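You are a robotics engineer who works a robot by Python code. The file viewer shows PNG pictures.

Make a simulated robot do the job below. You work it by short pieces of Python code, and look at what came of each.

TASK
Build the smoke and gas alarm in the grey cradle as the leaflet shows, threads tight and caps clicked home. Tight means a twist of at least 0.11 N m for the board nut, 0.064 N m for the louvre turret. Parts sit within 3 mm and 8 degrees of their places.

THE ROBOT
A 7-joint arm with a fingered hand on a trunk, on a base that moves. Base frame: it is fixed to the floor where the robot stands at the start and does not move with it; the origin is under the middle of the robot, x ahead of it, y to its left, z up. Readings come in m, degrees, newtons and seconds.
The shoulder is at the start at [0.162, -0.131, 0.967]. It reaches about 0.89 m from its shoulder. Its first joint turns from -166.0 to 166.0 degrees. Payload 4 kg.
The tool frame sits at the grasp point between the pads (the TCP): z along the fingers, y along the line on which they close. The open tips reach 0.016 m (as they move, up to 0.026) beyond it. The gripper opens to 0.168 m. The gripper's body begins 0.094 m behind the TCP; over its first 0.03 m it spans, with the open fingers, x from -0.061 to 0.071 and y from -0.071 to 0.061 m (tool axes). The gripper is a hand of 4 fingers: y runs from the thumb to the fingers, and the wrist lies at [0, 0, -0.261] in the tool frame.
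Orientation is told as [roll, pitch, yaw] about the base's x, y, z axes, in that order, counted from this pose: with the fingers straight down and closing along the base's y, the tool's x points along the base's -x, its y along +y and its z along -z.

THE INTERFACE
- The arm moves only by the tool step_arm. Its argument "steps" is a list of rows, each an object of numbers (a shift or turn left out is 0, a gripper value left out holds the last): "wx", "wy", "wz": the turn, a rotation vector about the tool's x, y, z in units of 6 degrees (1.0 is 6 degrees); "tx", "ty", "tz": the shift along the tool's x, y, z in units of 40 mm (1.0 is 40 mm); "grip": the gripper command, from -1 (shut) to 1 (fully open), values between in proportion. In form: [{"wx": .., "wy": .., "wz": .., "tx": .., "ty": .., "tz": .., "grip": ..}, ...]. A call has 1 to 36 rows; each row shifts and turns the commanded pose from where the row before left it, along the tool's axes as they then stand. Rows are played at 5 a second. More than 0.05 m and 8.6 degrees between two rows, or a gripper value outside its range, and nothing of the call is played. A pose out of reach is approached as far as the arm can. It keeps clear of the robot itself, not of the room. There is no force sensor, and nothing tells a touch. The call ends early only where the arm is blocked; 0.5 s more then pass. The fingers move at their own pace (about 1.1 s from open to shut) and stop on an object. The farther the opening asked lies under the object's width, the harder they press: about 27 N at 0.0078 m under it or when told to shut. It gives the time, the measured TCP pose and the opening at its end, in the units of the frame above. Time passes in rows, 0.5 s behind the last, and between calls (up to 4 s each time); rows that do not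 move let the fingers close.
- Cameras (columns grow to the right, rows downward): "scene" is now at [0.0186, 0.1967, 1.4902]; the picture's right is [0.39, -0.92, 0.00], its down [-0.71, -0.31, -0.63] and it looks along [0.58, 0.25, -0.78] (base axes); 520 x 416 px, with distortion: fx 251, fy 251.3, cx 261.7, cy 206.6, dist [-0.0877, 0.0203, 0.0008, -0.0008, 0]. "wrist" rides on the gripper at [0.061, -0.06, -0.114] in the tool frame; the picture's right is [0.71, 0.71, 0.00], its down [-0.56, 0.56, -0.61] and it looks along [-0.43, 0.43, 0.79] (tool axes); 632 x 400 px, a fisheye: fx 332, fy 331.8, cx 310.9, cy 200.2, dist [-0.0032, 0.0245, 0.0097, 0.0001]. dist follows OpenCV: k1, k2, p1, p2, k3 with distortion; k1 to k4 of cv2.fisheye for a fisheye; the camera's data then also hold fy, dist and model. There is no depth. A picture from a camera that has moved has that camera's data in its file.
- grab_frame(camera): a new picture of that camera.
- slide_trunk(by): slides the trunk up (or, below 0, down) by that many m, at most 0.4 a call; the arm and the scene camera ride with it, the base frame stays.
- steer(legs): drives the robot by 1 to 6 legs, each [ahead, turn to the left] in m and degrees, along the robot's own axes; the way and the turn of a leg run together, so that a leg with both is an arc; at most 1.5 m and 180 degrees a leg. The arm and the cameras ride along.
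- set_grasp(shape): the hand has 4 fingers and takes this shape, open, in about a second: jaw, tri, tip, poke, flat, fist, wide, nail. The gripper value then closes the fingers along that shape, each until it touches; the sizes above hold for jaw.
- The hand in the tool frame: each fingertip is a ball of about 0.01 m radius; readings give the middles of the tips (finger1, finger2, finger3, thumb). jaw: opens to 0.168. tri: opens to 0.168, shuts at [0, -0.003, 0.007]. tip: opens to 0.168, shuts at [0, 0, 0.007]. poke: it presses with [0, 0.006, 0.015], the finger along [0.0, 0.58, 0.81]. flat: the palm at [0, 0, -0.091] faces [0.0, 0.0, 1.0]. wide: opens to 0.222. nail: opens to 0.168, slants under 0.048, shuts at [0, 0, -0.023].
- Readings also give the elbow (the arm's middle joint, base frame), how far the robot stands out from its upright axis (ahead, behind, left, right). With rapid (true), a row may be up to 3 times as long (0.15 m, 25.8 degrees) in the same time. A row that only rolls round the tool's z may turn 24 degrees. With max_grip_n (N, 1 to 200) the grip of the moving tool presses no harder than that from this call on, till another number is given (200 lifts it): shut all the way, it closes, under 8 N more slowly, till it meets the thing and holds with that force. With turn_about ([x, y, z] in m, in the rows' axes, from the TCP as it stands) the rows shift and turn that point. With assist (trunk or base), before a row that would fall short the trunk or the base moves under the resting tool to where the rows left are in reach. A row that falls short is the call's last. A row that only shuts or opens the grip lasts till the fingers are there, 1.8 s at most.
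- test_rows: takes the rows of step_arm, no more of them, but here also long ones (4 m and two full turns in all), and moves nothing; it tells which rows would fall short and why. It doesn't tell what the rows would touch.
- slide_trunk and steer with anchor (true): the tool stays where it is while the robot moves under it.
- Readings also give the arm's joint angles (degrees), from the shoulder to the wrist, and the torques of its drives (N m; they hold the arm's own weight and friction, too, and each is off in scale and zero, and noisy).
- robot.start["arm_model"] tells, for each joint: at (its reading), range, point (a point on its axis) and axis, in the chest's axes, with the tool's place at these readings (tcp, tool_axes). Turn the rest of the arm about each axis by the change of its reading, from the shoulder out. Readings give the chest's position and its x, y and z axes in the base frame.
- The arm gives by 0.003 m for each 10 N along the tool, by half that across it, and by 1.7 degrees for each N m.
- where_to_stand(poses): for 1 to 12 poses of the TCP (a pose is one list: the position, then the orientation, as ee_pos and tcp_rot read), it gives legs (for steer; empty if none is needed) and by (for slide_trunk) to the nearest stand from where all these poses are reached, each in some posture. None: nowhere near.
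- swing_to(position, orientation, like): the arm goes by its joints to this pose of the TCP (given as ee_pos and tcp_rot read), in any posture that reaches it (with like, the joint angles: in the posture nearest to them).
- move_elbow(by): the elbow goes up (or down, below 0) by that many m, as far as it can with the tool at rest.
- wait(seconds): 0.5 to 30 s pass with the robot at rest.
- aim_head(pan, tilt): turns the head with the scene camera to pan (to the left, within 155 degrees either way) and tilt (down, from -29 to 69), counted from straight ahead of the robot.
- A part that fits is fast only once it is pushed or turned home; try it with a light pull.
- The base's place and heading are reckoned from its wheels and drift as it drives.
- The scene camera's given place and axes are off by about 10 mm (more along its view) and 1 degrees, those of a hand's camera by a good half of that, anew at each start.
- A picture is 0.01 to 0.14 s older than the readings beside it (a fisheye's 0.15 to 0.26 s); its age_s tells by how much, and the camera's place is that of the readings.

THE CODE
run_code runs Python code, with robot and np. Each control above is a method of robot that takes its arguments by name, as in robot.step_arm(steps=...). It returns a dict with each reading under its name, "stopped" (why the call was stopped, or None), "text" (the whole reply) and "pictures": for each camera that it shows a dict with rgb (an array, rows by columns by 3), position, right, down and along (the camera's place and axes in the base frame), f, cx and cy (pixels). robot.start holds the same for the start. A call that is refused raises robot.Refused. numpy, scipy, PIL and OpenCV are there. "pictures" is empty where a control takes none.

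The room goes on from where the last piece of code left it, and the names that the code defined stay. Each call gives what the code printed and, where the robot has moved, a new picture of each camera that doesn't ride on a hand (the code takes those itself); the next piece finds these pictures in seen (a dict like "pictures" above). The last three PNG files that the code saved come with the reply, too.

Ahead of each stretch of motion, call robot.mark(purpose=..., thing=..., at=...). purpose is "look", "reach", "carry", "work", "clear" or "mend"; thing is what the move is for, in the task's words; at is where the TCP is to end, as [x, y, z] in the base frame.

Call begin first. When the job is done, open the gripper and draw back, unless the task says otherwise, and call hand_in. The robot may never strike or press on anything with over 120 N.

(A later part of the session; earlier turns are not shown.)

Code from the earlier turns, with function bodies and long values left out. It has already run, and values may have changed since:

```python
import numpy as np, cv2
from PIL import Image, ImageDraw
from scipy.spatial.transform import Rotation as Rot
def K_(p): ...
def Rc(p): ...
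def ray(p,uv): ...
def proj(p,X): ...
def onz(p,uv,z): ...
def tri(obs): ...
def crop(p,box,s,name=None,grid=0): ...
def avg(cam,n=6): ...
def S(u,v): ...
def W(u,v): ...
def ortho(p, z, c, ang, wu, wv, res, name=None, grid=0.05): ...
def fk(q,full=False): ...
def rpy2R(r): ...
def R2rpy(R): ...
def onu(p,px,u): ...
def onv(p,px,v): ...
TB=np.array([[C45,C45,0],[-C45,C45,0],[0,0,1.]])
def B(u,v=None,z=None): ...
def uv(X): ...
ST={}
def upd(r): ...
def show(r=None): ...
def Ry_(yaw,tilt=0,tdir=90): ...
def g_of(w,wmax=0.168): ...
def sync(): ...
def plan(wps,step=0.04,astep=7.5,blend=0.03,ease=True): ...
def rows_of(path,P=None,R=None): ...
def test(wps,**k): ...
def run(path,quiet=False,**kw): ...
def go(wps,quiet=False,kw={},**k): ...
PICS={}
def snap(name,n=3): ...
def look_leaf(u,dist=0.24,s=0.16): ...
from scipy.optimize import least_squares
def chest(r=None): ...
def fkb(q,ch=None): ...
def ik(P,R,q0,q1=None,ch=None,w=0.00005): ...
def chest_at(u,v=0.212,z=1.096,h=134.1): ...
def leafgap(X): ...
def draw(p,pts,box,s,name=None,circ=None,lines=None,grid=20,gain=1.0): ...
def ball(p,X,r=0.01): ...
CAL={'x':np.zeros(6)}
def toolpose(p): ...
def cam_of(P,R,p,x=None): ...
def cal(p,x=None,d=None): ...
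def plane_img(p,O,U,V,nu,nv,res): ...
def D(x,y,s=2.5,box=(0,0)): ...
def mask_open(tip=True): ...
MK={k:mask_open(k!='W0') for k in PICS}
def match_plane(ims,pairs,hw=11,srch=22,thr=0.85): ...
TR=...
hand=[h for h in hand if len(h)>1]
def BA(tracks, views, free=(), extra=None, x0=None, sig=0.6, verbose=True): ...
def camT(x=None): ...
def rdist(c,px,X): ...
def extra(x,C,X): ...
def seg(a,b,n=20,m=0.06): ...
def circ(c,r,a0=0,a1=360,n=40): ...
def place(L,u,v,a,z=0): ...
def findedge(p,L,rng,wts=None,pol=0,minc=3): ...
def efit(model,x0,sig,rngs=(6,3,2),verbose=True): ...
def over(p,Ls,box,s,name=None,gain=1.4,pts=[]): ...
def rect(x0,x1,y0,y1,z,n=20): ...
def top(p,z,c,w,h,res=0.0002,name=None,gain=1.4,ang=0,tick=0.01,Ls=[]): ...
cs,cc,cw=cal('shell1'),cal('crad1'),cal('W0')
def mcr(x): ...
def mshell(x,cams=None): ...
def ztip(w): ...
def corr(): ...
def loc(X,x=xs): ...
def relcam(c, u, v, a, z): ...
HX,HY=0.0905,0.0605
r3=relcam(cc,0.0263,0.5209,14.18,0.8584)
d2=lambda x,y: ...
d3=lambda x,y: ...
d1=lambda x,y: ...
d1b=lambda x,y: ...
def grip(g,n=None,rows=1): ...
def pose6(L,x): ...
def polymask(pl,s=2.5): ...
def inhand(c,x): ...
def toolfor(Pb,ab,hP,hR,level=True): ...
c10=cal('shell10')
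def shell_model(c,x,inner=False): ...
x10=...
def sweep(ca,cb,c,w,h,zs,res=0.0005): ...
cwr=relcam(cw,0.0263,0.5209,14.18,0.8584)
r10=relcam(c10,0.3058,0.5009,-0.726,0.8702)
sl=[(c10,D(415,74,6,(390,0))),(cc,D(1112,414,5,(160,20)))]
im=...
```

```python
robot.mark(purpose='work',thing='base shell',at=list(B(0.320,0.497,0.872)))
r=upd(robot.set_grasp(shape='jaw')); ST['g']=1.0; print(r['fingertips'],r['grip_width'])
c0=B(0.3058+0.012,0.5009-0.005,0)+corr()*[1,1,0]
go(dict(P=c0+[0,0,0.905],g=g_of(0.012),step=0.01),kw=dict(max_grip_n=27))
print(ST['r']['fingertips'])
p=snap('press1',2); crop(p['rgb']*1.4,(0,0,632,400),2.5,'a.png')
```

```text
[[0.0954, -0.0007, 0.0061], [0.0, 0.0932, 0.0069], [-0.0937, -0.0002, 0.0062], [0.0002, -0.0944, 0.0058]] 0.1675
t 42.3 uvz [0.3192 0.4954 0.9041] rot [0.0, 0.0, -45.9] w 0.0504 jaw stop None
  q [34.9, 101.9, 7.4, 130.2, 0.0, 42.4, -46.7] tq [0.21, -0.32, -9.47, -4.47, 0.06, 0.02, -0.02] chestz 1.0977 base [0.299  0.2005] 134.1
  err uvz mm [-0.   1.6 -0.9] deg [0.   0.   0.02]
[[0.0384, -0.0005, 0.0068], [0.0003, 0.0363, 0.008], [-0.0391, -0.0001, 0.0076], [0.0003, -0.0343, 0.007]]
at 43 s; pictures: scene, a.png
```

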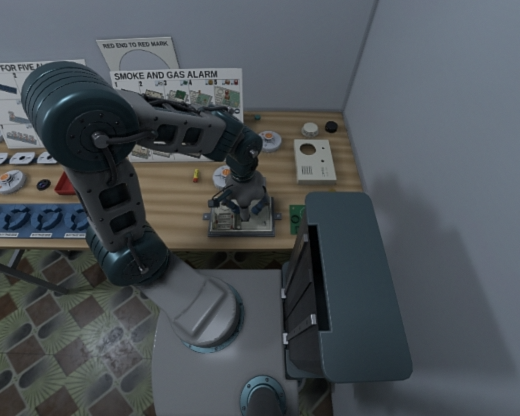

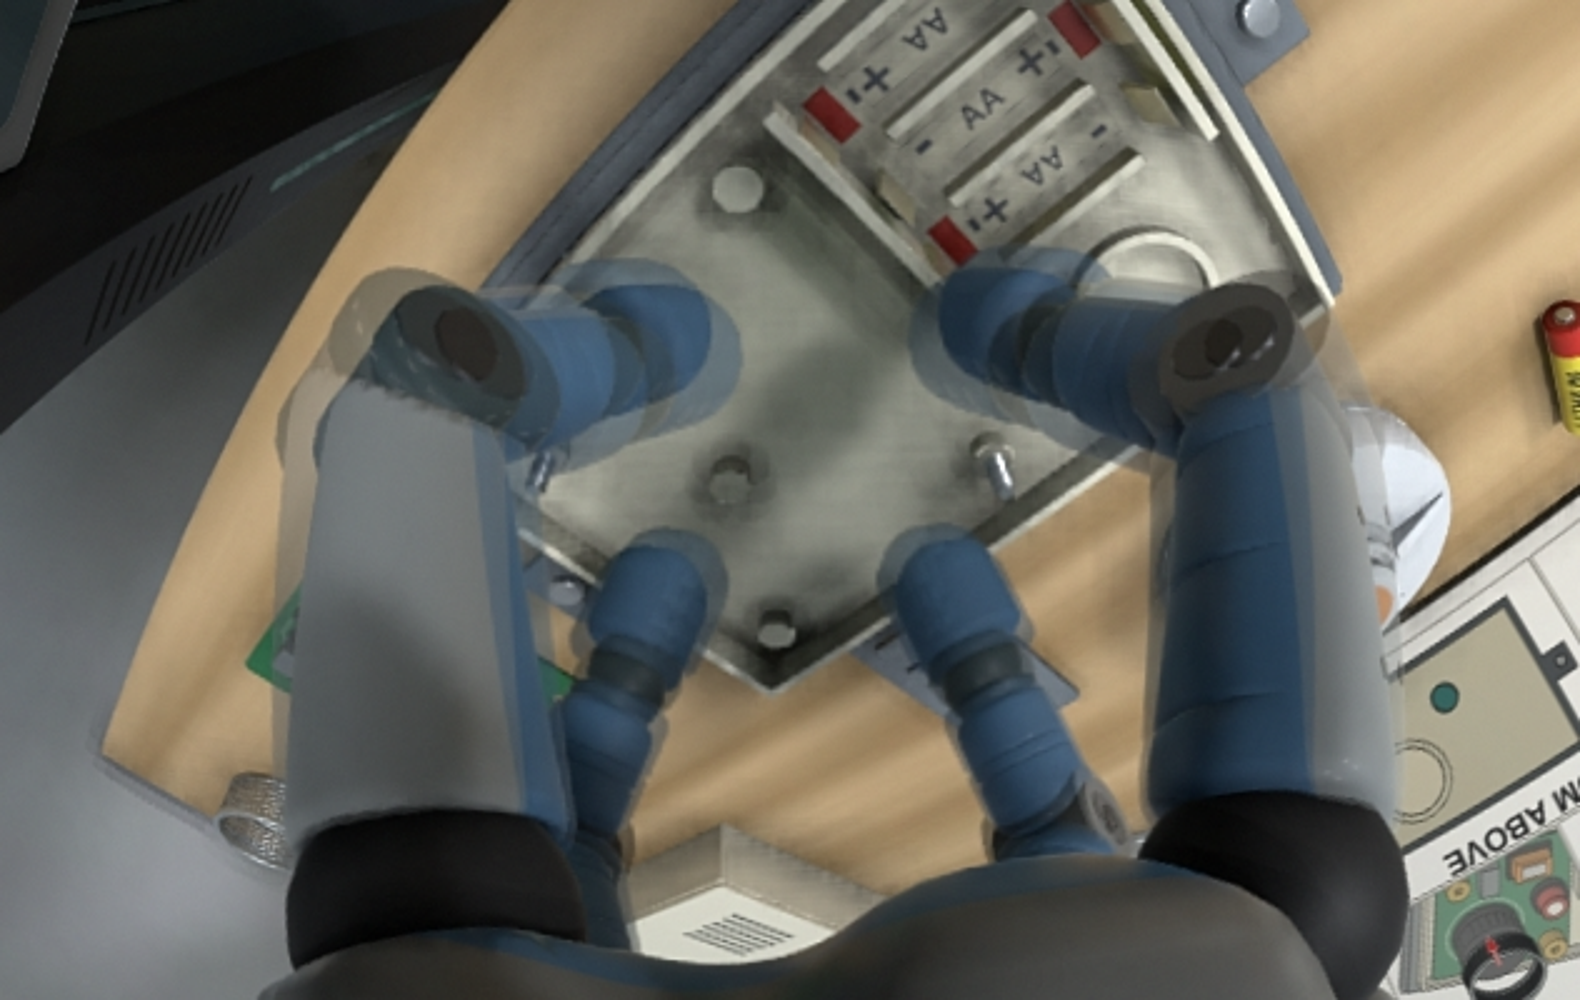

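```python
def snap(name,n=3):
    prev=None
    for i in range(12):
        q=robot.grab_frame(camera='wrist')['pictures']['wrist'];g=cv2.GaussianBlur(q['rgb'].astype(np.float32).mean(2),(0,0),1.5)
        if prev is not None and np.percentile(abs(g-prev),99.7)<3.0: break
        prev=g
    p=avg('wrist',n); p['P']=ST['P'].copy();p['R']=ST['R'].copy();p['tips']=np.array(ST['r']['fingertips']);p['r']={k:v for k,v in ST['r'].items() if k!='pictures'}; PICS[name]=p; return p
P=ST['cP'].copy();P[2]=0
go([dict(P=P+[0,0,0.881],step=0.012),dict(P=P+[0,0,0.8762],step=0.003)])
print(ST['r']['fingertips'])
go([dict(P=P+B(0.0022,0.0018,0.8745),step=0.001),dict(P=P+B(0.0022,0.0018,0.8695),step=0.003)])
print(ST['r']['fingertips'])
p=snap('press2',2); crop(p['rgb']*1.4,(0,0,632,400),2.5,'a.png')
c=cal(p); top(c,0.8555,(0.275,0.44),0.05,0.055,0.0001,'b.png',gain=2.5,tick=.005)
```

```text
t 44.4 uvz [0.3188 0.4944 0.8786] rot [0.1, 0.0, -45.9] w 0.0135 jaw stop None
  q [35.1, 101.7, 11.6, 131.5, 0.0, 36.9, -46.8] tq [-0.12, -0.17, -7.52, -2.58, 0.1, -0.34, 0.03] chestz 1.0978 base [0.299  0.2005] 134.1
  err uvz mm [-0.4  0.6  2.4] deg [ 0.1  -0.    0.02]
[[0.0148, 0.0009, 0.0066], [0.0008, 0.0155, 0.0059], [-0.0153, 0.0006, 0.0065], [0.0002, -0.0148, 0.0051]]
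t 46.1 uvz [0.319  0.4947 0.8789] rot [0.0, 0.3, -45.9] w 0.0117 jaw stop None
  q [35.4, 101.5, 11.9, 131.1, -0.2, 37.3, -47.0] tq [1.98, 0.42, -3.23, -2.18, 0.63, -1.91, -0.05] chestz 1.0977 base [0.299  0.2004] 134.1
  err uvz mm [-2.4 -0.9  9.4] deg [0.   0.3  0.02]
[[0.0162, 0.0004, 0.0068], [-0.0001, 0.0157, 0.0066], [-0.0153, 0.0006, 0.0065], [0.0003, -0.0147, 0.0074]]
at 46 s; pictures: scene, a.png, b.png
```

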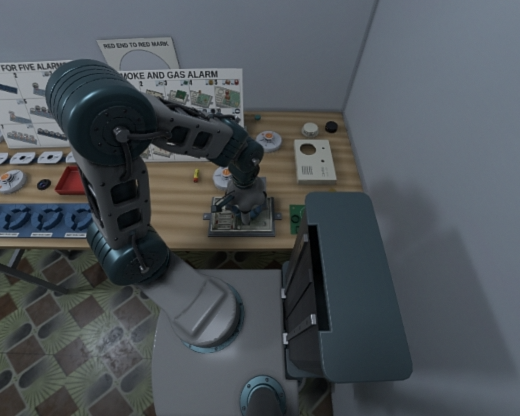

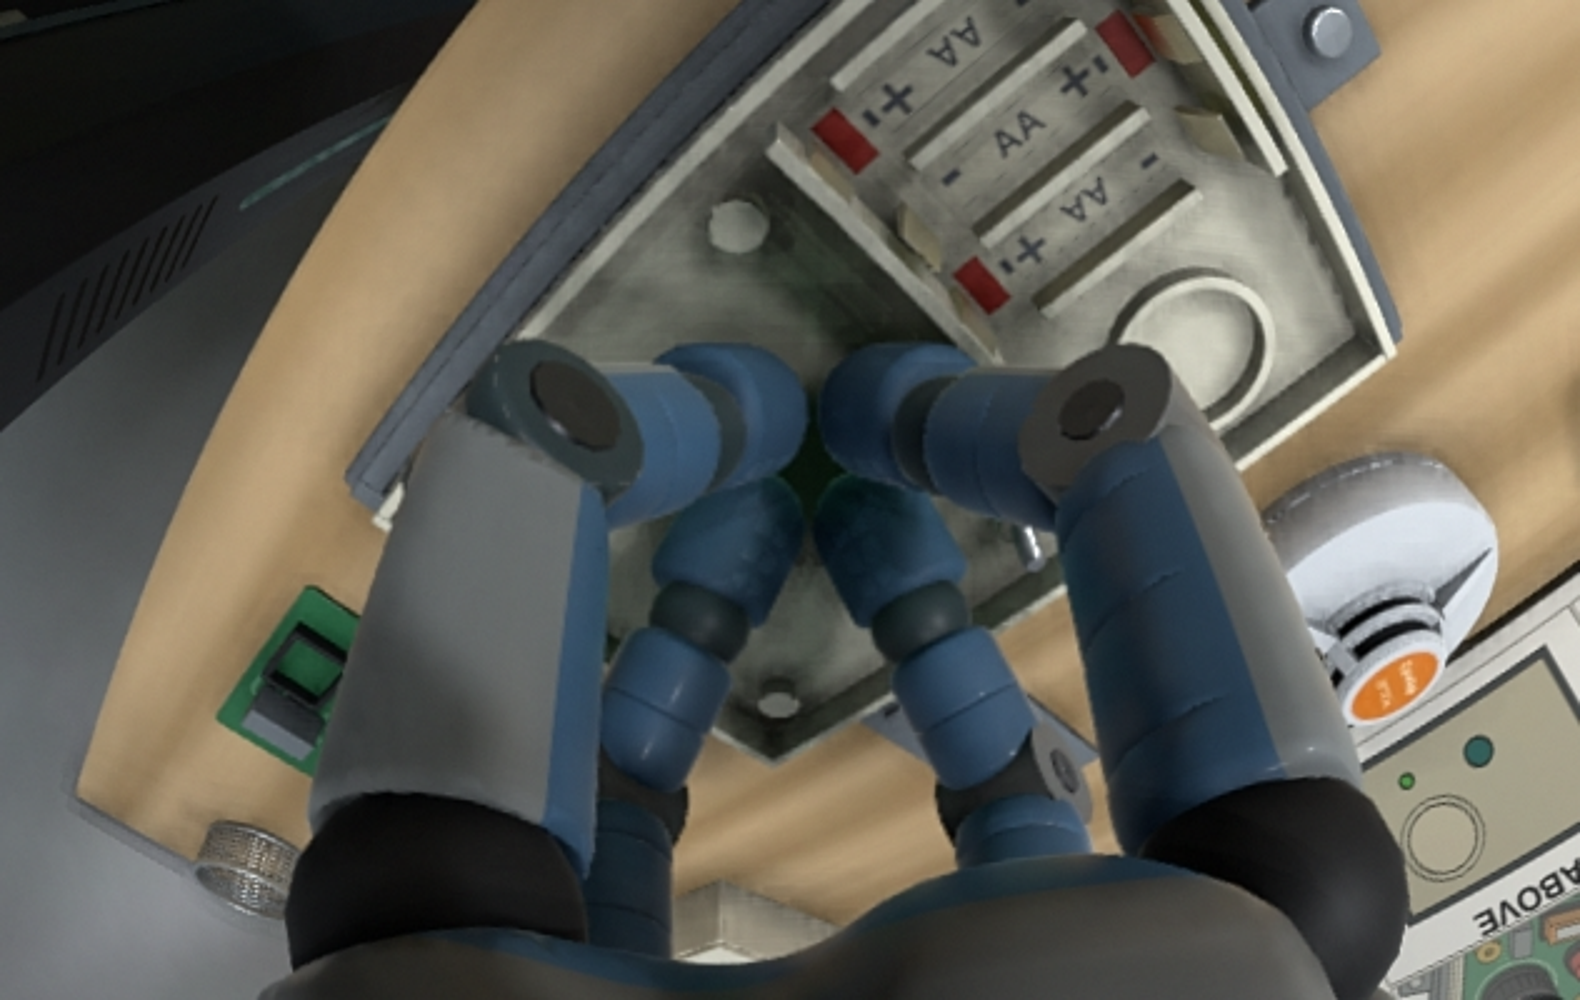

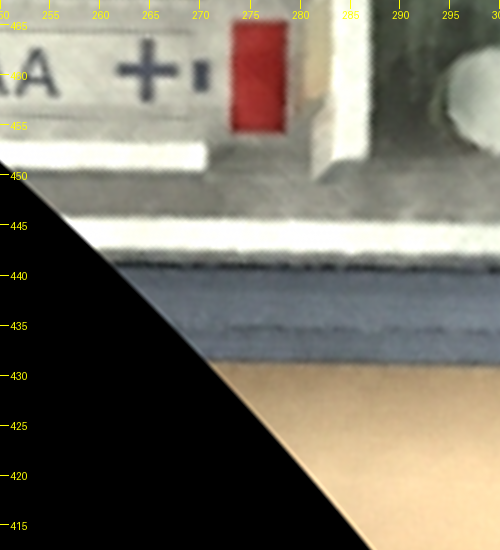

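```python
robot.mark(purpose='look',thing='base shell in the cradle',at=list(B(0.43,0.47,0.925)))
P=ST['cP'].copy()
wps=[dict(P=[P[0],P[1],0.905],step=0.02),dict(P=B(0.42,0.465,0.925),R=Ry_(35),g=g_of(0.09),astep=8)]
test(wps)
```

```text
14 rows: every row is in reach
fingertips at the last pose, as now bent (base frame): [[0.613, 0.023, 0.919], [0.618, 0.044, 0.919], [0.639, 0.041, 0.92], [0.635, 0.02, 0.919]]
at 46 s; pictures: scene
```

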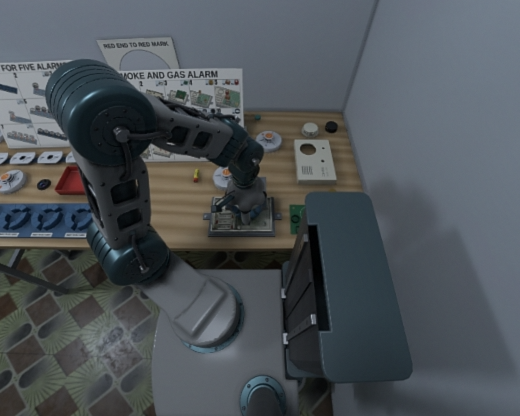

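```python
go(wps)
p=snap('side1',3); cd=cal(p); crop(p['rgb']*1.5,(0,0,632,400),2.5,'a.png')
```

```text
t 49.4 uvz [0.4196 0.4651 0.9252] rot [0.0, 0.0, 35.1] w 0.0894 jaw stop None
  q [41.8, 110.9, 13.3, 117.2, -0.1, 49.5, -143.6] tq [0.41, 0.13, -10.9, -4.8, -0.01, 0.02, 0.04] chestz 1.0982 base [0.299  0.2005] 134.1
  err uvz mm [-0.4  0.1  0.2] deg [0.  0.  0.1]
at 49 s; pictures: scene, a.png
```

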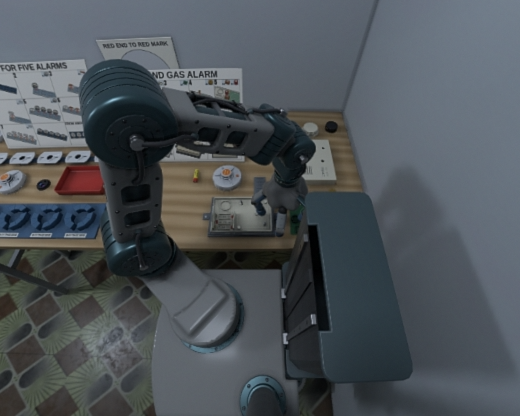

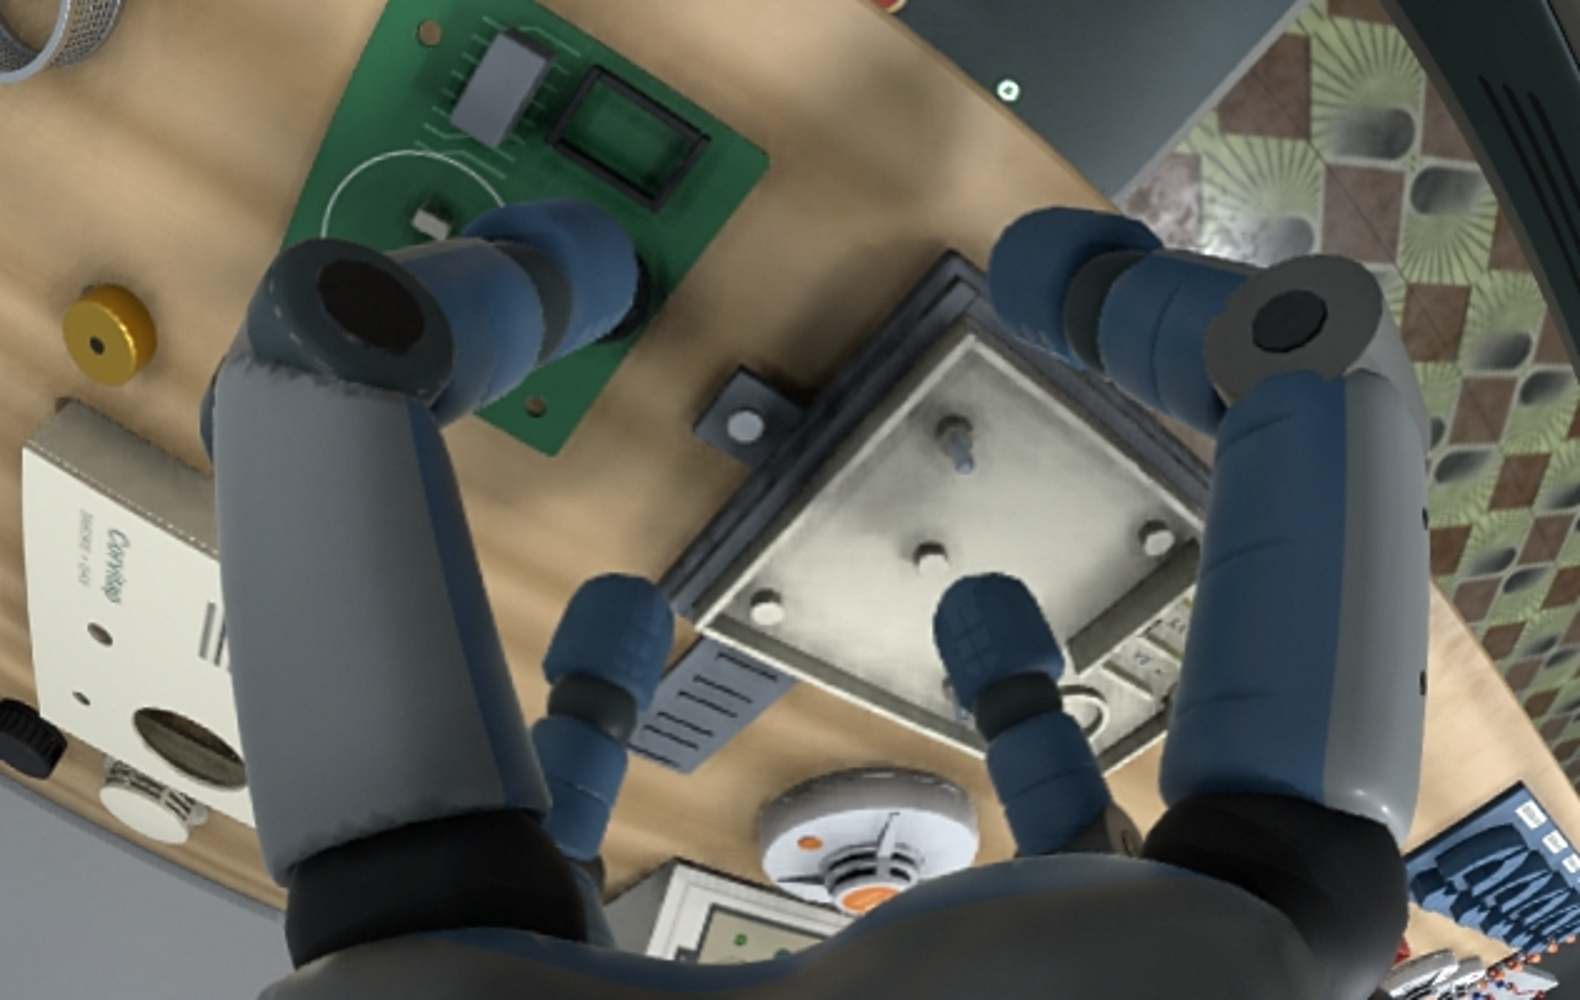

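```python
p=snap('side1',10); cd=cal(p)
g=lambda a,k=0.55:255*(np.clip(a,0,255)/255)**k
crop(g(p['rgb']*1.5),(300,85,440,205),10,'a.png',grid=10)
crop(g(p['rgb']*1.5),(250,170,350,275),10,'b.png',grid=10)
```

```text
at 49 s; pictures: a.png, b.png
```

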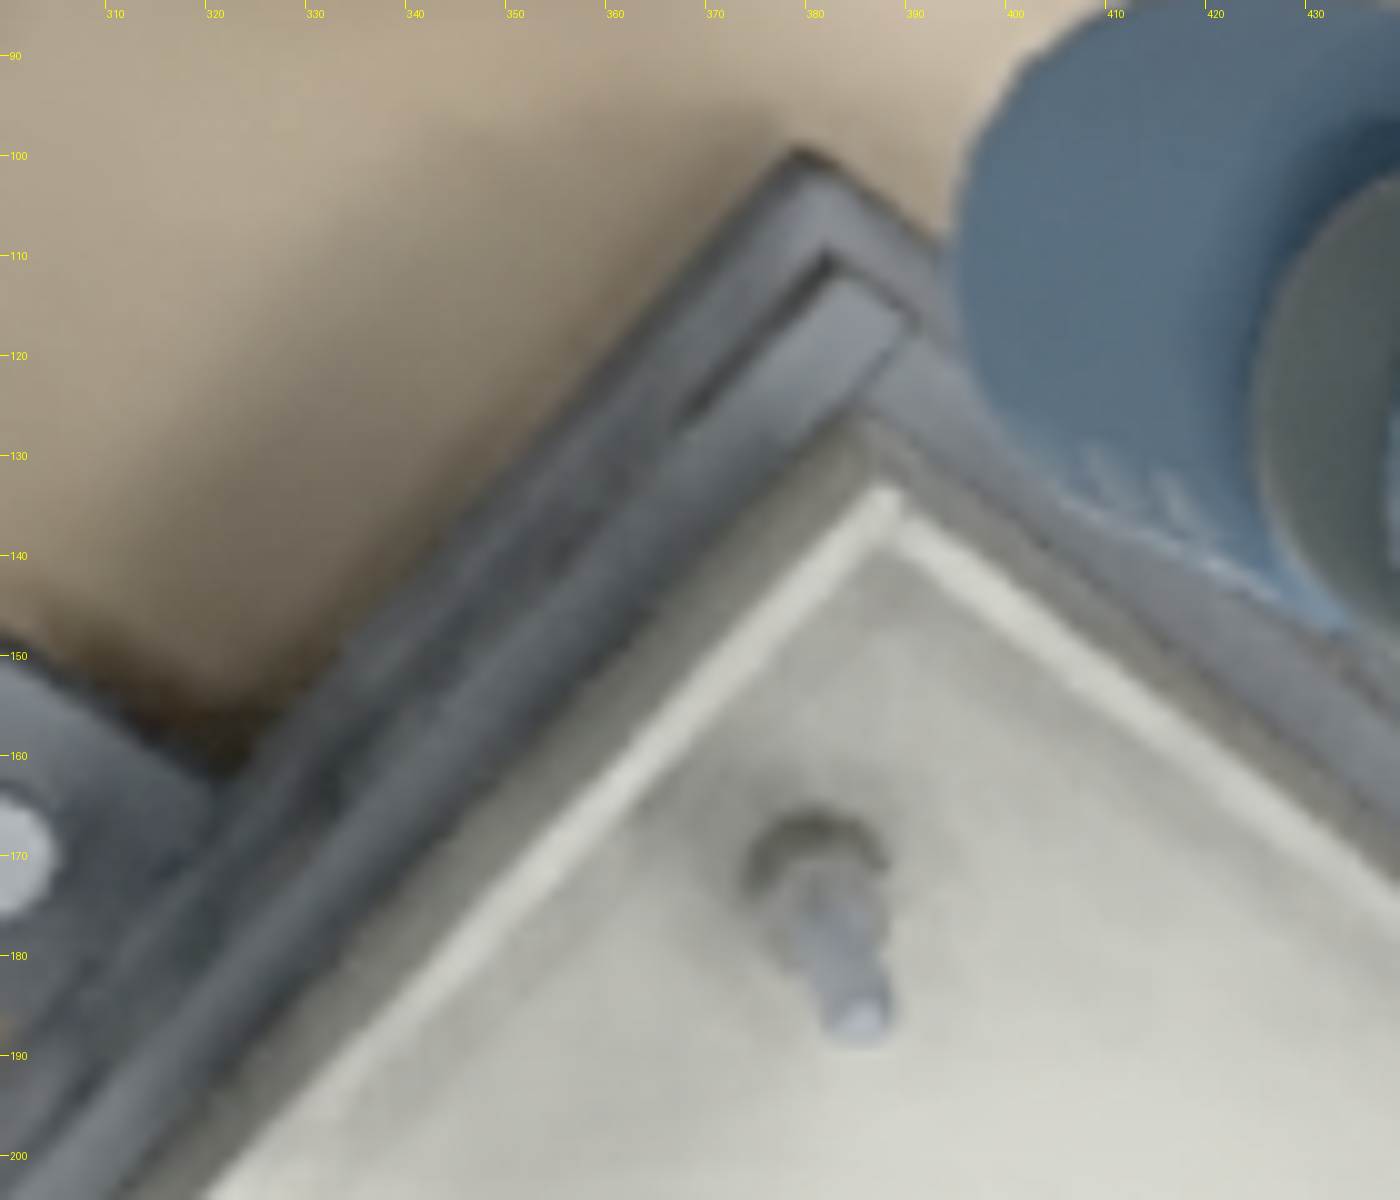

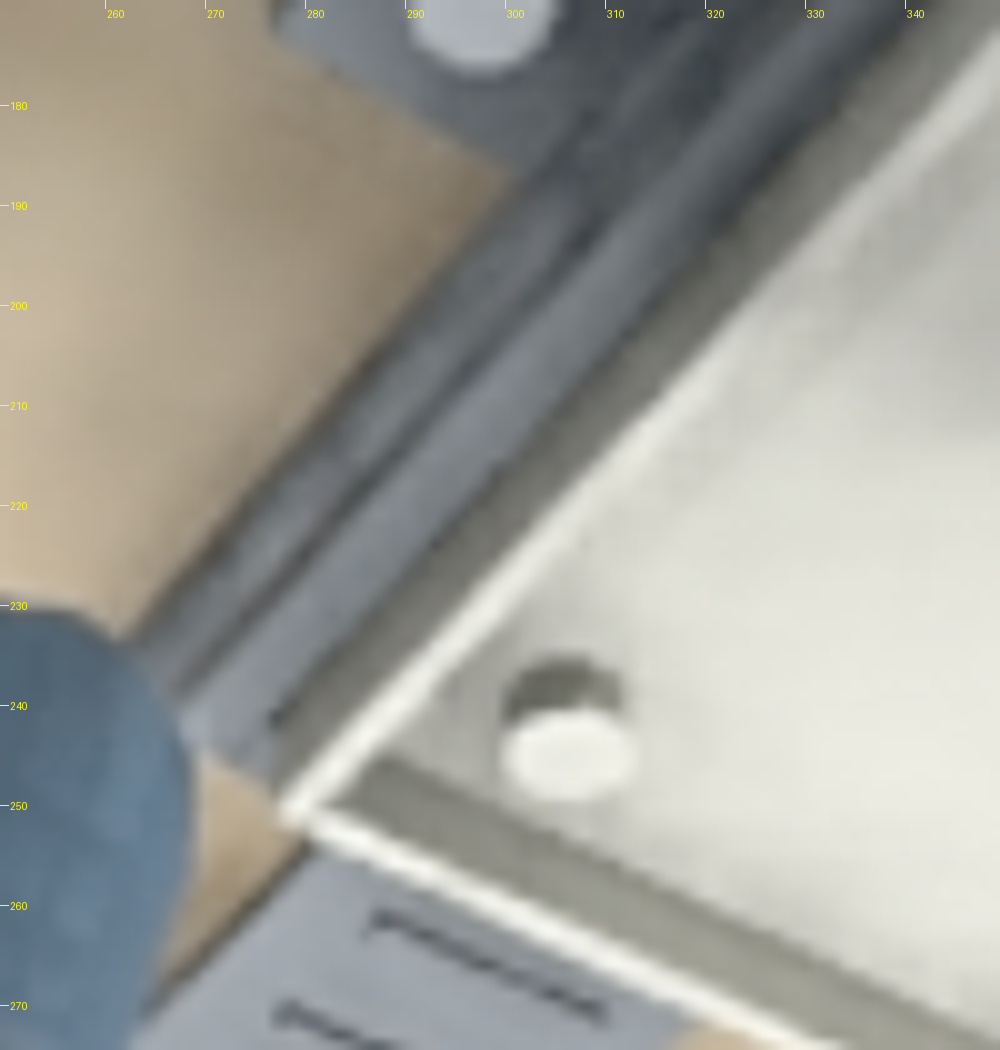

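```python
cd['mask']=polymask([[(230,250),(640,190),(660,330),(450,440),(560,800),(540,560),(680,570),(620,1000),(200,1000)],[(980,200),(1400,230),(1440,1000),(1000,1000),(925,570),(1070,570),(1160,800),(1215,440),(1090,390)]])
def sm(c,x,pol=1): return [(c,pose6(L,x),dict(wts=[.33]*3,pol=pol)) for L in rect(-HX,HX,-HY,HY,0,40)]
xd=efit(lambda x:sm(cd,x),x10*0+[0.3058,0.5009,-0.73,0.8702,0,0],[.01,.01,3,.005,2,2],rngs=(4,2,1.5))
over(cd,[L for c,L,o in sm(cd,xd)]+[place(L,xd[0],xd[1],xd[2],xd[3]-0.0133) for L in rect(-HX,HX,-HY,HY,0,60)],(260,85,500,320),6,'a.png',gain=2)
da=lambda x,y:D(x,y,10,(300,85)); db=lambda x,y:D(x,y,10,(250,170))
print('FR top corner',tri([(cd,da(887,484)),(c10,D(797-730,366,6,(150,110)))]))
for n,o in dict(seam_out=[(cd,da(914,318)),(c10,D(768-730,310,6,(150,110)))],seam_in=[(cd,da(857,398)),(c10,D(803-730,329,6,(150,110)))],screwR=[(cd,D(744,426)),(c10,D(1122-730,688,6,(150,110)))],post=[(cd,D(932,558)),(c10,D(679,455))],postBR=[(cd,db(570,755)),(c10,D(725,594))]).items():
    X,e=tri(o);print(n,uv(X),e)
print(uv(cd['position']))
```

```text
fit [ 0.303   0.5007  0.3552  0.8696 -0.0714  2.0866] n 94 med 0.19 inl 0.99
FR top corner (array([0.5871, 0.0345, 0.8709]), [0.0004, 0.0004])
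seam_out [0.3928 0.4329 0.8631] [0.0009, 0.0009]
seam_in [0.3921 0.4381 0.8633] [0.0002, 0.0002]
screwR [0.4147 0.4976 0.8588] [0.0007, 0.0007]
post [0.3491 0.5001 0.8668] [0.0012, 0.0012]
postBR [0.3765 0.5416 0.8696] [0.0004, 0.0004]
[0.4771 0.3978 1.0382]
at 49 s; pictures: a.png
```

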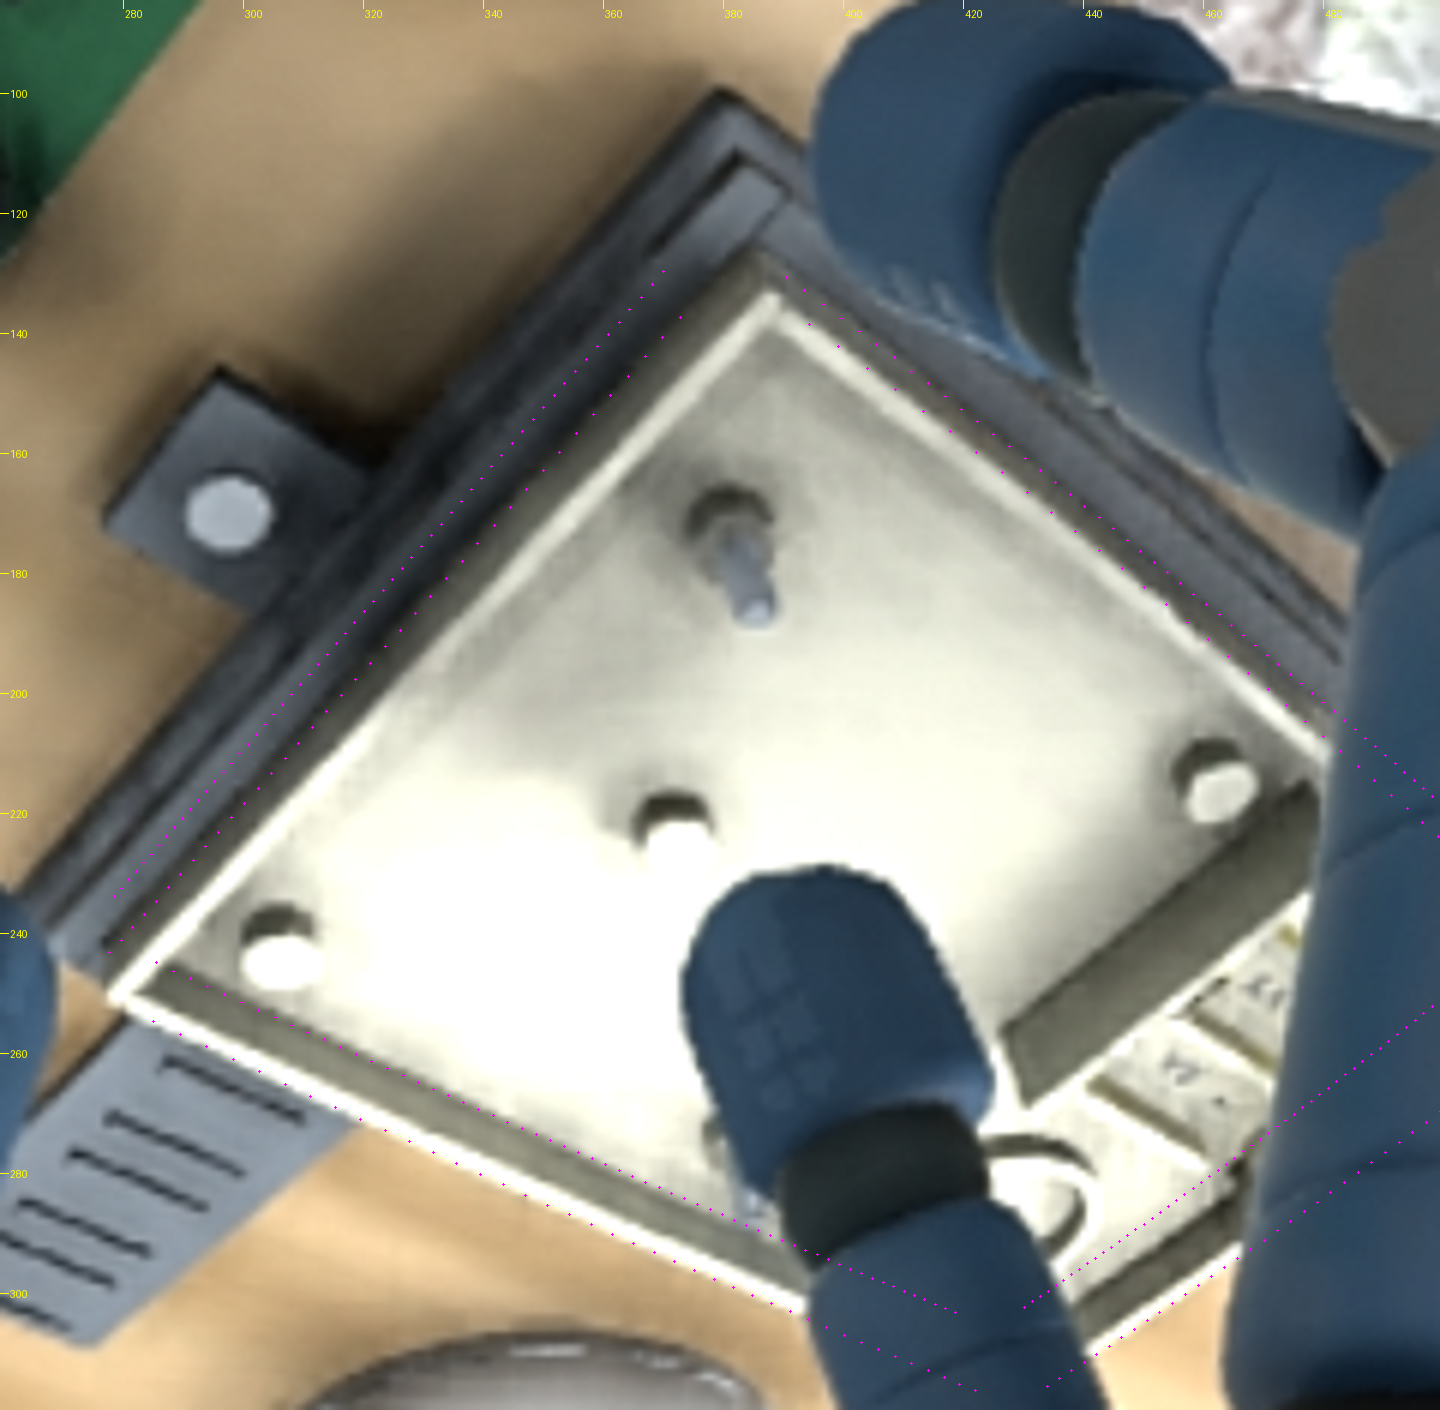

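```python
def pnp(c,pts,pxs,x0,fixtilt=False):
    def f(x):
        r=(proj(c,B(pose6(pts,x))).reshape(-1,2)-np.array(pxs)).ravel()
        return np.r_[r,np.array(x[4:])*(30 if fixtilt else 0.3)]
    s=least_squares(f,x0,x_scale=[.001,.001,.5,.001,.5,.5]);return s.x,np.round(s.fun[:-2],1)
d6=lambda x,y:D(x,y,6,(260,85))
pts=[(HX,-HY,0),(HX,HY,0),(0.0698,-0.0344,0.008),(0.045,0.0016,-0.005),(0.0744,0.0462,-0.005),(-0.0075,-0.0455,-0.005)]
pxs=[da(887,484),db(277,814),da(862,1018),d6(674,852),db(570,755),d6(1222,792)]
xd,e=pnp(cd,pts,pxs,[0.3058,0.5009,-0.73,0.8702,0,0]);print(xd,e)
xd=efit(lambda x:sm(cd,x),xd,[.01,.01,3,.005,2,2],rngs=(1.5,1.5))
def relcam6(c,x):
    M=TB@Rot.from_euler('xyz',[x[4],x[5],x[2]],degrees=True).as_matrix().T@TB.T;q=dict(c)
    q['position']=M@(c['position']-B(x[0],x[1],x[3]))
    for k in ('right','down','along'): q[k]=M@c[k]
    return q
rd=relcam6(cd,xd); r10=relcam6(c10,[0.3058,0.5009,-0.7259,0.8702,0.3948,0.0157])
for n,o in dict(seam_out=[(rd,da(914,318)),(r10,D(768-730,310,6,(150,110)))],seam_in=[(rd,da(857,398)),(r10,D(803-730,329,6,(150,110)))],screwR=[(rd,D(744,426)),(r10,D(1122-730,688,6,(150,110)))],post=[(rd,d6(674,852)),(r10,D(679,455))],postBR=[(rd,db(570,755)),(r10,D(725,594))],tabcorner=[(rd,d6(103,520)),(r10,D(1156-730,745,6,(150,110)))]).items():
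    X,e=tri(o);print(n,uv(X),e)
over(cd,[L for c,L,o in sm(cd,xd)]+[pose6(L,xd) for L in rect(-HX,HX,-HY,HY,-0.0133,60)],(260,85,500,320),6,'a.png',gain=2)
```

```text
[ 0.2981  0.5021 -0.5434  0.8683  0.7759  1.4833] [-0.5 -0.1  0.1  0.3  0.3  0.4  1.6 -0.7 -0.9 -0.3 -0.5  0.4]
fit [ 0.2995  0.5011 -0.252   0.8692 -0.1835  1.1565] n 92 med 0.08 inl 1.0
seam_out [ 0.091  -0.0668 -0.0104] [0.0008, 0.0008]
seam_in [ 0.0902 -0.0614 -0.0102] [0.0001, 0.0001]
screwR [ 0.1131  0.0002 -0.0154] [0.0, 0.0]
post [ 0.045   0.0023 -0.0051] [0.0006, 0.0006]
postBR [ 0.0734  0.045  -0.0044] [0.0005, 0.0005]
tabcorner [ 0.1226  0.0114 -0.0197] [0.0002, 0.0002]
at 49 s; pictures: a.png
```

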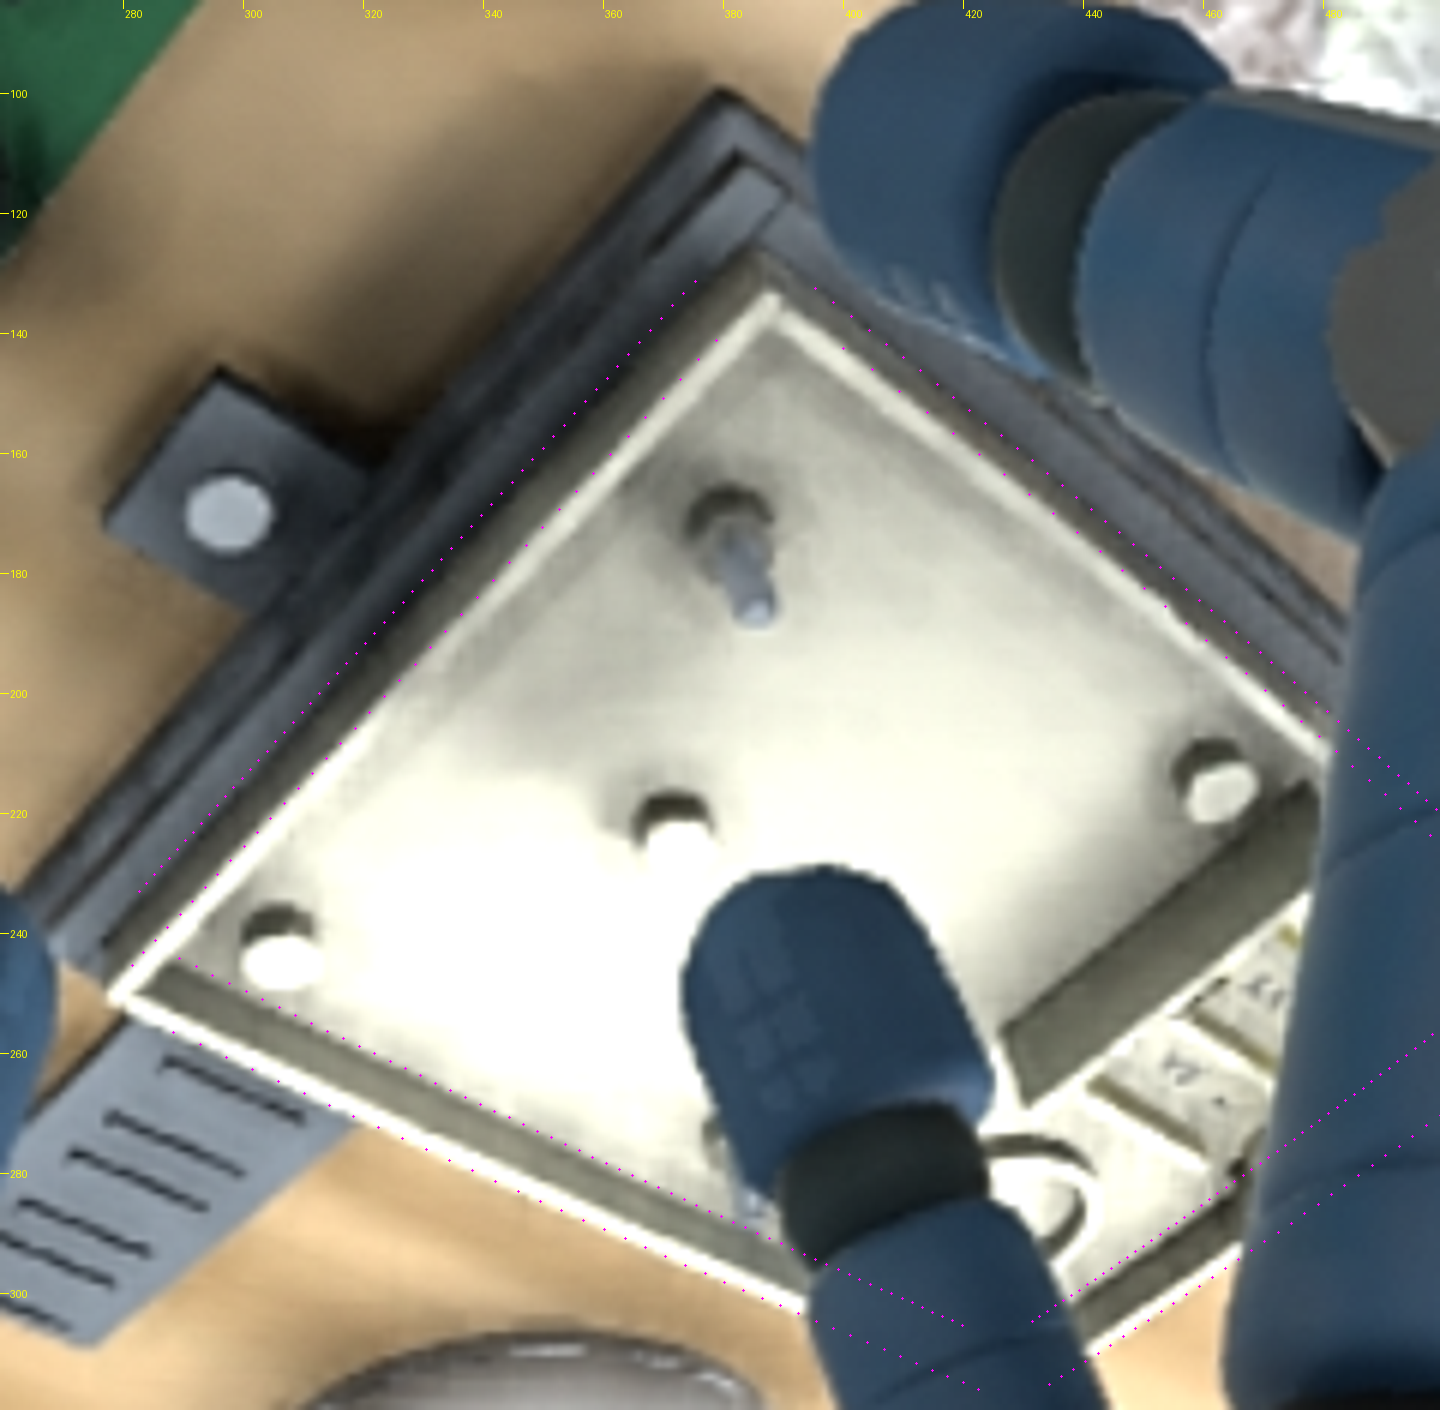

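```python
PICS['side1']['mask']=cd['mask']; PICS['shell3']['mask']=MK['shell1']
PICS['press2']['mask']=polymask([[(440,330),(1180,330),(1400,900),(1400,1000),(280,1000),(310,700)]])
EDG={}
def shell_edges(k,x0,rngs=(2,1.5)):
    c=cal(k);x=efit(lambda x:sm(c,x),x0,[.01,.01,3,.005,2,2],rngs=rngs)
    Ls=rect(-1,1,-1,1,0,40);E=[]
    for L,(cc_,LL,o) in zip(Ls,sm(c,x)):
        m,n,ok=findedge(c,LL,1.5,**o); r=((proj(c,B(LL))-m)*n).sum(1); ok&=abs(r)<0.8
        E.append((L[ok],m[ok],n[ok]))
    EDG[k]=[np.concatenate([e[i] for e in E]) for i in range(3)];return x
for k,x0 in dict(shell1=[0.0263,0.5209,14.11,0.8586,0,0],shell2=[0.0273,0.5193,14.3,0.8596,0,0],shell3=[0.0284,0.519,14.13,0.8589,0,0],crad1=[0.0263,0.5209,14.18,0.8584,0,0],shell10=[0.3058,0.5009,-0.7259,0.8702,0.39,0],side1=xd,press2=[0.3058,0.5009,-0.7259,0.8702,0,0]).items():
    print(k,end=' ');shell_edges(k,x0,(3,2,1.5) if k=='press2' else (2,1.5))
grp=dict(shell1=0,shell2=0,shell3=0,crad1=0,shell10=1,side1=1,press2=1)
hand2=[dict(side1=D(744,426),shell10=D(1122-730,688,6,(150,110))),dict(side1=d6(674,852),shell10=D(679,455)),dict(side1=db(570,755),shell10=D(725,594)),dict(side1=d6(1222,792),shell10=D(675,199)),
 dict(side1=D(536,407),shell10=D(537,664),W0=D(540,607)),dict(side1=D(553,456),shell10=D(583,663),W0=D(563,621)),dict(side1=D(811,843),shell10=D(1154,607),crad1=D(894,658),W0=D(829,746)),
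 dict(shell10=D(415,74,6,(390,0)),crad1=D(1112,414,5,(160,20))),dict(side1=D(677,857),shell10=D(1177,689),crad1=D(918,729)),dict(side1=D(690,773),shell10=D(937,712),crad1=D(720,706))]
def BA2(tracks,views,free,x0,edge_w=0.35):
    nv=len(views);z0=np.r_[x0,np.zeros(6*nv),HX,HY,0.0265,0.5205,14.2,0.8586,0.3058,0.5009,-0.73,0.8702]
    idx={k:[i for i,t in enumerate(tracks) if k in t] for k in views}; obs={k:np.array([tracks[i][k] for i in idx[k]],float) for k in views}
    def cams(z): return {k:cal(PICS[k],z[:6],z[6+6*i:12+6*i]) for i,k in enumerate(views)}
    def pts(C):
        A=np.zeros((len(tracks),3,3));b=np.zeros((len(tracks),3))
        for k in views:
            if not idx[k]: continue
            d=ray(C[k],obs[k]).reshape(-1,3);M=np.eye(3)-d[:,:,None]*d[:,None,:];A[idx[k]]+=M;b[idx[k]]+=M@C[k]['position']
        return np.linalg.solve(A+1e-12*np.eye(3),b[...,None])[...,0]
    def f(z):
        C=cams(z);X=pts(C);r=[((proj(C[k],X[idx[k]]).reshape(-1,2)-obs[k])/0.5).ravel() for k in views if idx[k]]
        m=z[6+6*nv:]
        for k,gi in grp.items():
            L,mm,n=EDG[k];s=m[2+4*gi:6+4*gi];r.append(((proj(C[k],B(place(L*[m[0],m[1],0],*s)))-mm)*n).sum(1)/edge_w/2)
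        r=np.concatenate(r); r=np.sign(r)*np.sqrt(2*np.log1p(r*r/2))
        pr=[z[:3]/0.006,z[3:6]/0.012,extra(z[:6],C,X)*0.7]
        for i,k in enumerate(views):
            s=np.array([.0005,.0005,.0005,.0015,.0015,.0015])
            if k in free: s=np.array([.02,.02,.0005,.0015,.0015,.03])
            pr.append(z[6+6*i:12+6*i]/s)
        return np.concatenate([r]+pr)
    sc=np.full(len(z0),0.001);sc[-2]=sc[-6]=0.1
    s=least_squares(f,z0,x_scale=sc);cov=np.linalg.inv(s.jac.T@s.jac);C=cams(s.x)
    print('cal mm',s.x[:3]*1000,'deg',np.degrees(s.x[3:6]),'sd',np.sqrt(np.diag(cov))[:3]*1000,np.degrees(np.sqrt(np.diag(cov))[3:6]),s.cost)
    for i,k in enumerate(views): print(k,np.round(uv(s.x[6+6*i:9+6*i])*1000,1),np.round(uv(np.degrees(s.x[9+6*i:12+6*i])),2))
    print(s.x[6+6*nv:],extra(s.x[:6],C,0));return s.x,C,pts(C)
views=['leaf1','leaf2','crad1','shell1','W0','shell2','shell3','shell10','press2','side1']
z,C,X=BA2(hand+hand2+TR,views,['W0'],CAL['x']); print(uv(X[:len(hand)+len(hand2)]))
```

```text
shell1 fit [ 0.0263  0.5209 14.1793  0.8581  0.572  -0.1055] n 134 med 0.08 inl 1.0
shell2 fit [ 0.0271  0.5192 14.1403  0.8589  0.7173 -0.1869] n 111 med 0.12 inl 0.99
shell3 fit [ 0.0283  0.5189 13.9492  0.8583  0.6382 -0.1598] n 91 med 0.11 inl 1.0
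crad1 fit [ 0.0265  0.5202 14.3416  0.8587  0.3422  0.4119] n 56 med 0.04 inl 1.0
shell10 fit [ 0.3058  0.5009 -0.7264  0.8702  0.3983  0.0139] n 126 med 0.09 inl 1.0
side1 fit [ 0.2995  0.5011 -0.2459  0.8692 -0.2067  1.15  ] n 92 med 0.08 inl 1.0
press2 fit [ 0.3049  0.5013 -0.822   0.8669  0.9249 -0.0289] n 55 med 0.04 inl 1.0
cal mm [-2.3983 -8.2156 -2.5379] deg [-0.336   0.2816 -0.0599] sd [0.4483 0.4493 1.3749] [0.0793 0.0718 0.0767] 97.43806556265864
leaf1 [-0.9  0.9 -0.2] [ 0.02 -0.01  0.24]
leaf2 [-0.4 -1.1 -0.4] [-0.03  0.1  -0.13]
crad1 [0.2 0.7 1.2] [ 0.15  0.02 -0.1 ]
shell1 [ 1.1 -0.9  0.3] [-0.05 -0.1  -0.06]
W0 [ -0.1 -11.7  -0.2] [-0.07 -0.02 -1.21]
shell2 [ 0.6  0.5 -0.3] [-0.04 -0.01 -0.03]
shell3 [-0.6  0.6  0.4] [0.   0.01 0.05]
shell10 [-0.4  0.2 -1.6] [-0.03 -0.02  0.09]
press2 [-0.  -0.5  0.7] [0.03 0.03 0.03]
side1 [ 0.6 -0.4  0.2] [ 0.03 -0.05 -0.11]
[ 0.0901  0.0601  0.0263  0.5171 14.0483  0.8626  0.3034  0.4986 -0.7744
  0.8723] [ 1.035  -1.6911 -0.6121  1.1717  0.4337  1.7402  1.1934 -0.7726 -0.975 ]
[[0.2227 0.4498 0.8567]
 [0.2843 0.4489 0.8559]
 [0.2845 0.4986 0.8566]
 [0.2232 0.4992 0.8585]
 [0.2943 0.4486 0.8576]
 [0.2954 0.5456 0.8607]
 [0.3864 0.5484 0.8559]
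 [0.3833 0.4486 0.856 ]
 [0.253  0.5284 0.8572]
 [0.1909 0.5026 0.8506]
 [0.1281 0.483  0.8572]
 [0.0981 0.5956 0.8637]
 [0.0696 0.5296 0.8565]
 [0.1416 0.6355 0.8564]
 [0.2513 0.6451 0.8891]
 [0.2858 0.6437 0.8714]
 [0.3966 0.8144 0.8901]
 [0.3073 0.7239 0.8524]
 [0.38   0.6513 0.8534]
 [0.341  0.6515 0.8528]
 [0.4157 0.4971 0.8572]
 [0.3481 0.5003 0.8672]
 [0.3768 0.5421 0.8679]
 [0.2959 0.4536 0.8681]
 [0.465  0.5269 0.8512]
 [0.4532 0.5398 0.8501]
 [0.2855 0.6433 0.8721]
 [0.1914 0.5002 0.8579]
 [0.3064 0.7224 0.8521]
 [0.359  0.6196 0.8803]]
at 49 s; pictures: none, as the robot has not moved
```

```python
z,C,X=BA2(hand+hand2[:-1]+TR,views,['W0'],z[:6])
CAL['x']=z[:6]
for i,k in enumerate(views): PICS[k]['d']=z[6+6*i:12+6*i]
HX,HY=0.0901,0.0601; SH=np.array(z[-4:]); print(SH)
ZT=0.850
cd=cal('side1')
top(cd,0.8516,(0.497,0.495),0.14,0.14,0.00012,'a.png',gain=1.8)
im=Image.new('RGB',(1500,800)); im.paste(crop(g(cd['rgb']*1.3,.7),(160,0,300,110),7,grid=10),(0,0)); im.paste(crop(g(PICS['press2']['rgb']*1.3,.7),(80,228,150,320),7,grid=10),(990,0)); im.save('b.png')
```

```text
cal mm [-2.4743 -8.1859 -2.5548] deg [-0.3474  0.2847 -0.0706] sd [0.4491 0.4499 1.375 ] [0.0794 0.0718 0.0765] 87.30382539625596
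leaf1 [-0.9  0.8 -0.2] [ 0.02 -0.01  0.24]
leaf2 [-0.5 -1.1 -0.4] [-0.03  0.11 -0.12]
crad1 [0.1 0.8 1.2] [ 0.15  0.02 -0.09]
shell1 [ 1.1 -0.9  0.2] [-0.04 -0.1  -0.05]
W0 [  0.  -11.7  -0.2] [-0.07 -0.02 -1.21]
shell2 [ 0.6  0.5 -0.3] [-0.04 -0.01 -0.03]
shell3 [-0.6  0.6  0.4] [0.   0.   0.05]
shell10 [-0.4  0.1 -1.6] [-0.03 -0.02  0.08]
press2 [ 0.  -0.6  0.8] [0.03 0.03 0.02]
side1 [ 0.6 -0.4  0.2] [ 0.02 -0.05 -0.11]
[ 0.0901  0.0601  0.0263  0.5172 14.0609  0.8627  0.3034  0.4986 -0.7725
  0.8724] [ 1.0217 -1.6983 -0.5702  1.1402  0.436   1.6741  1.142  -0.8246 -1.028 ]
[ 0.3034  0.4986 -0.7725  0.8724]
at 49 s; pictures: a.png, b.png
```

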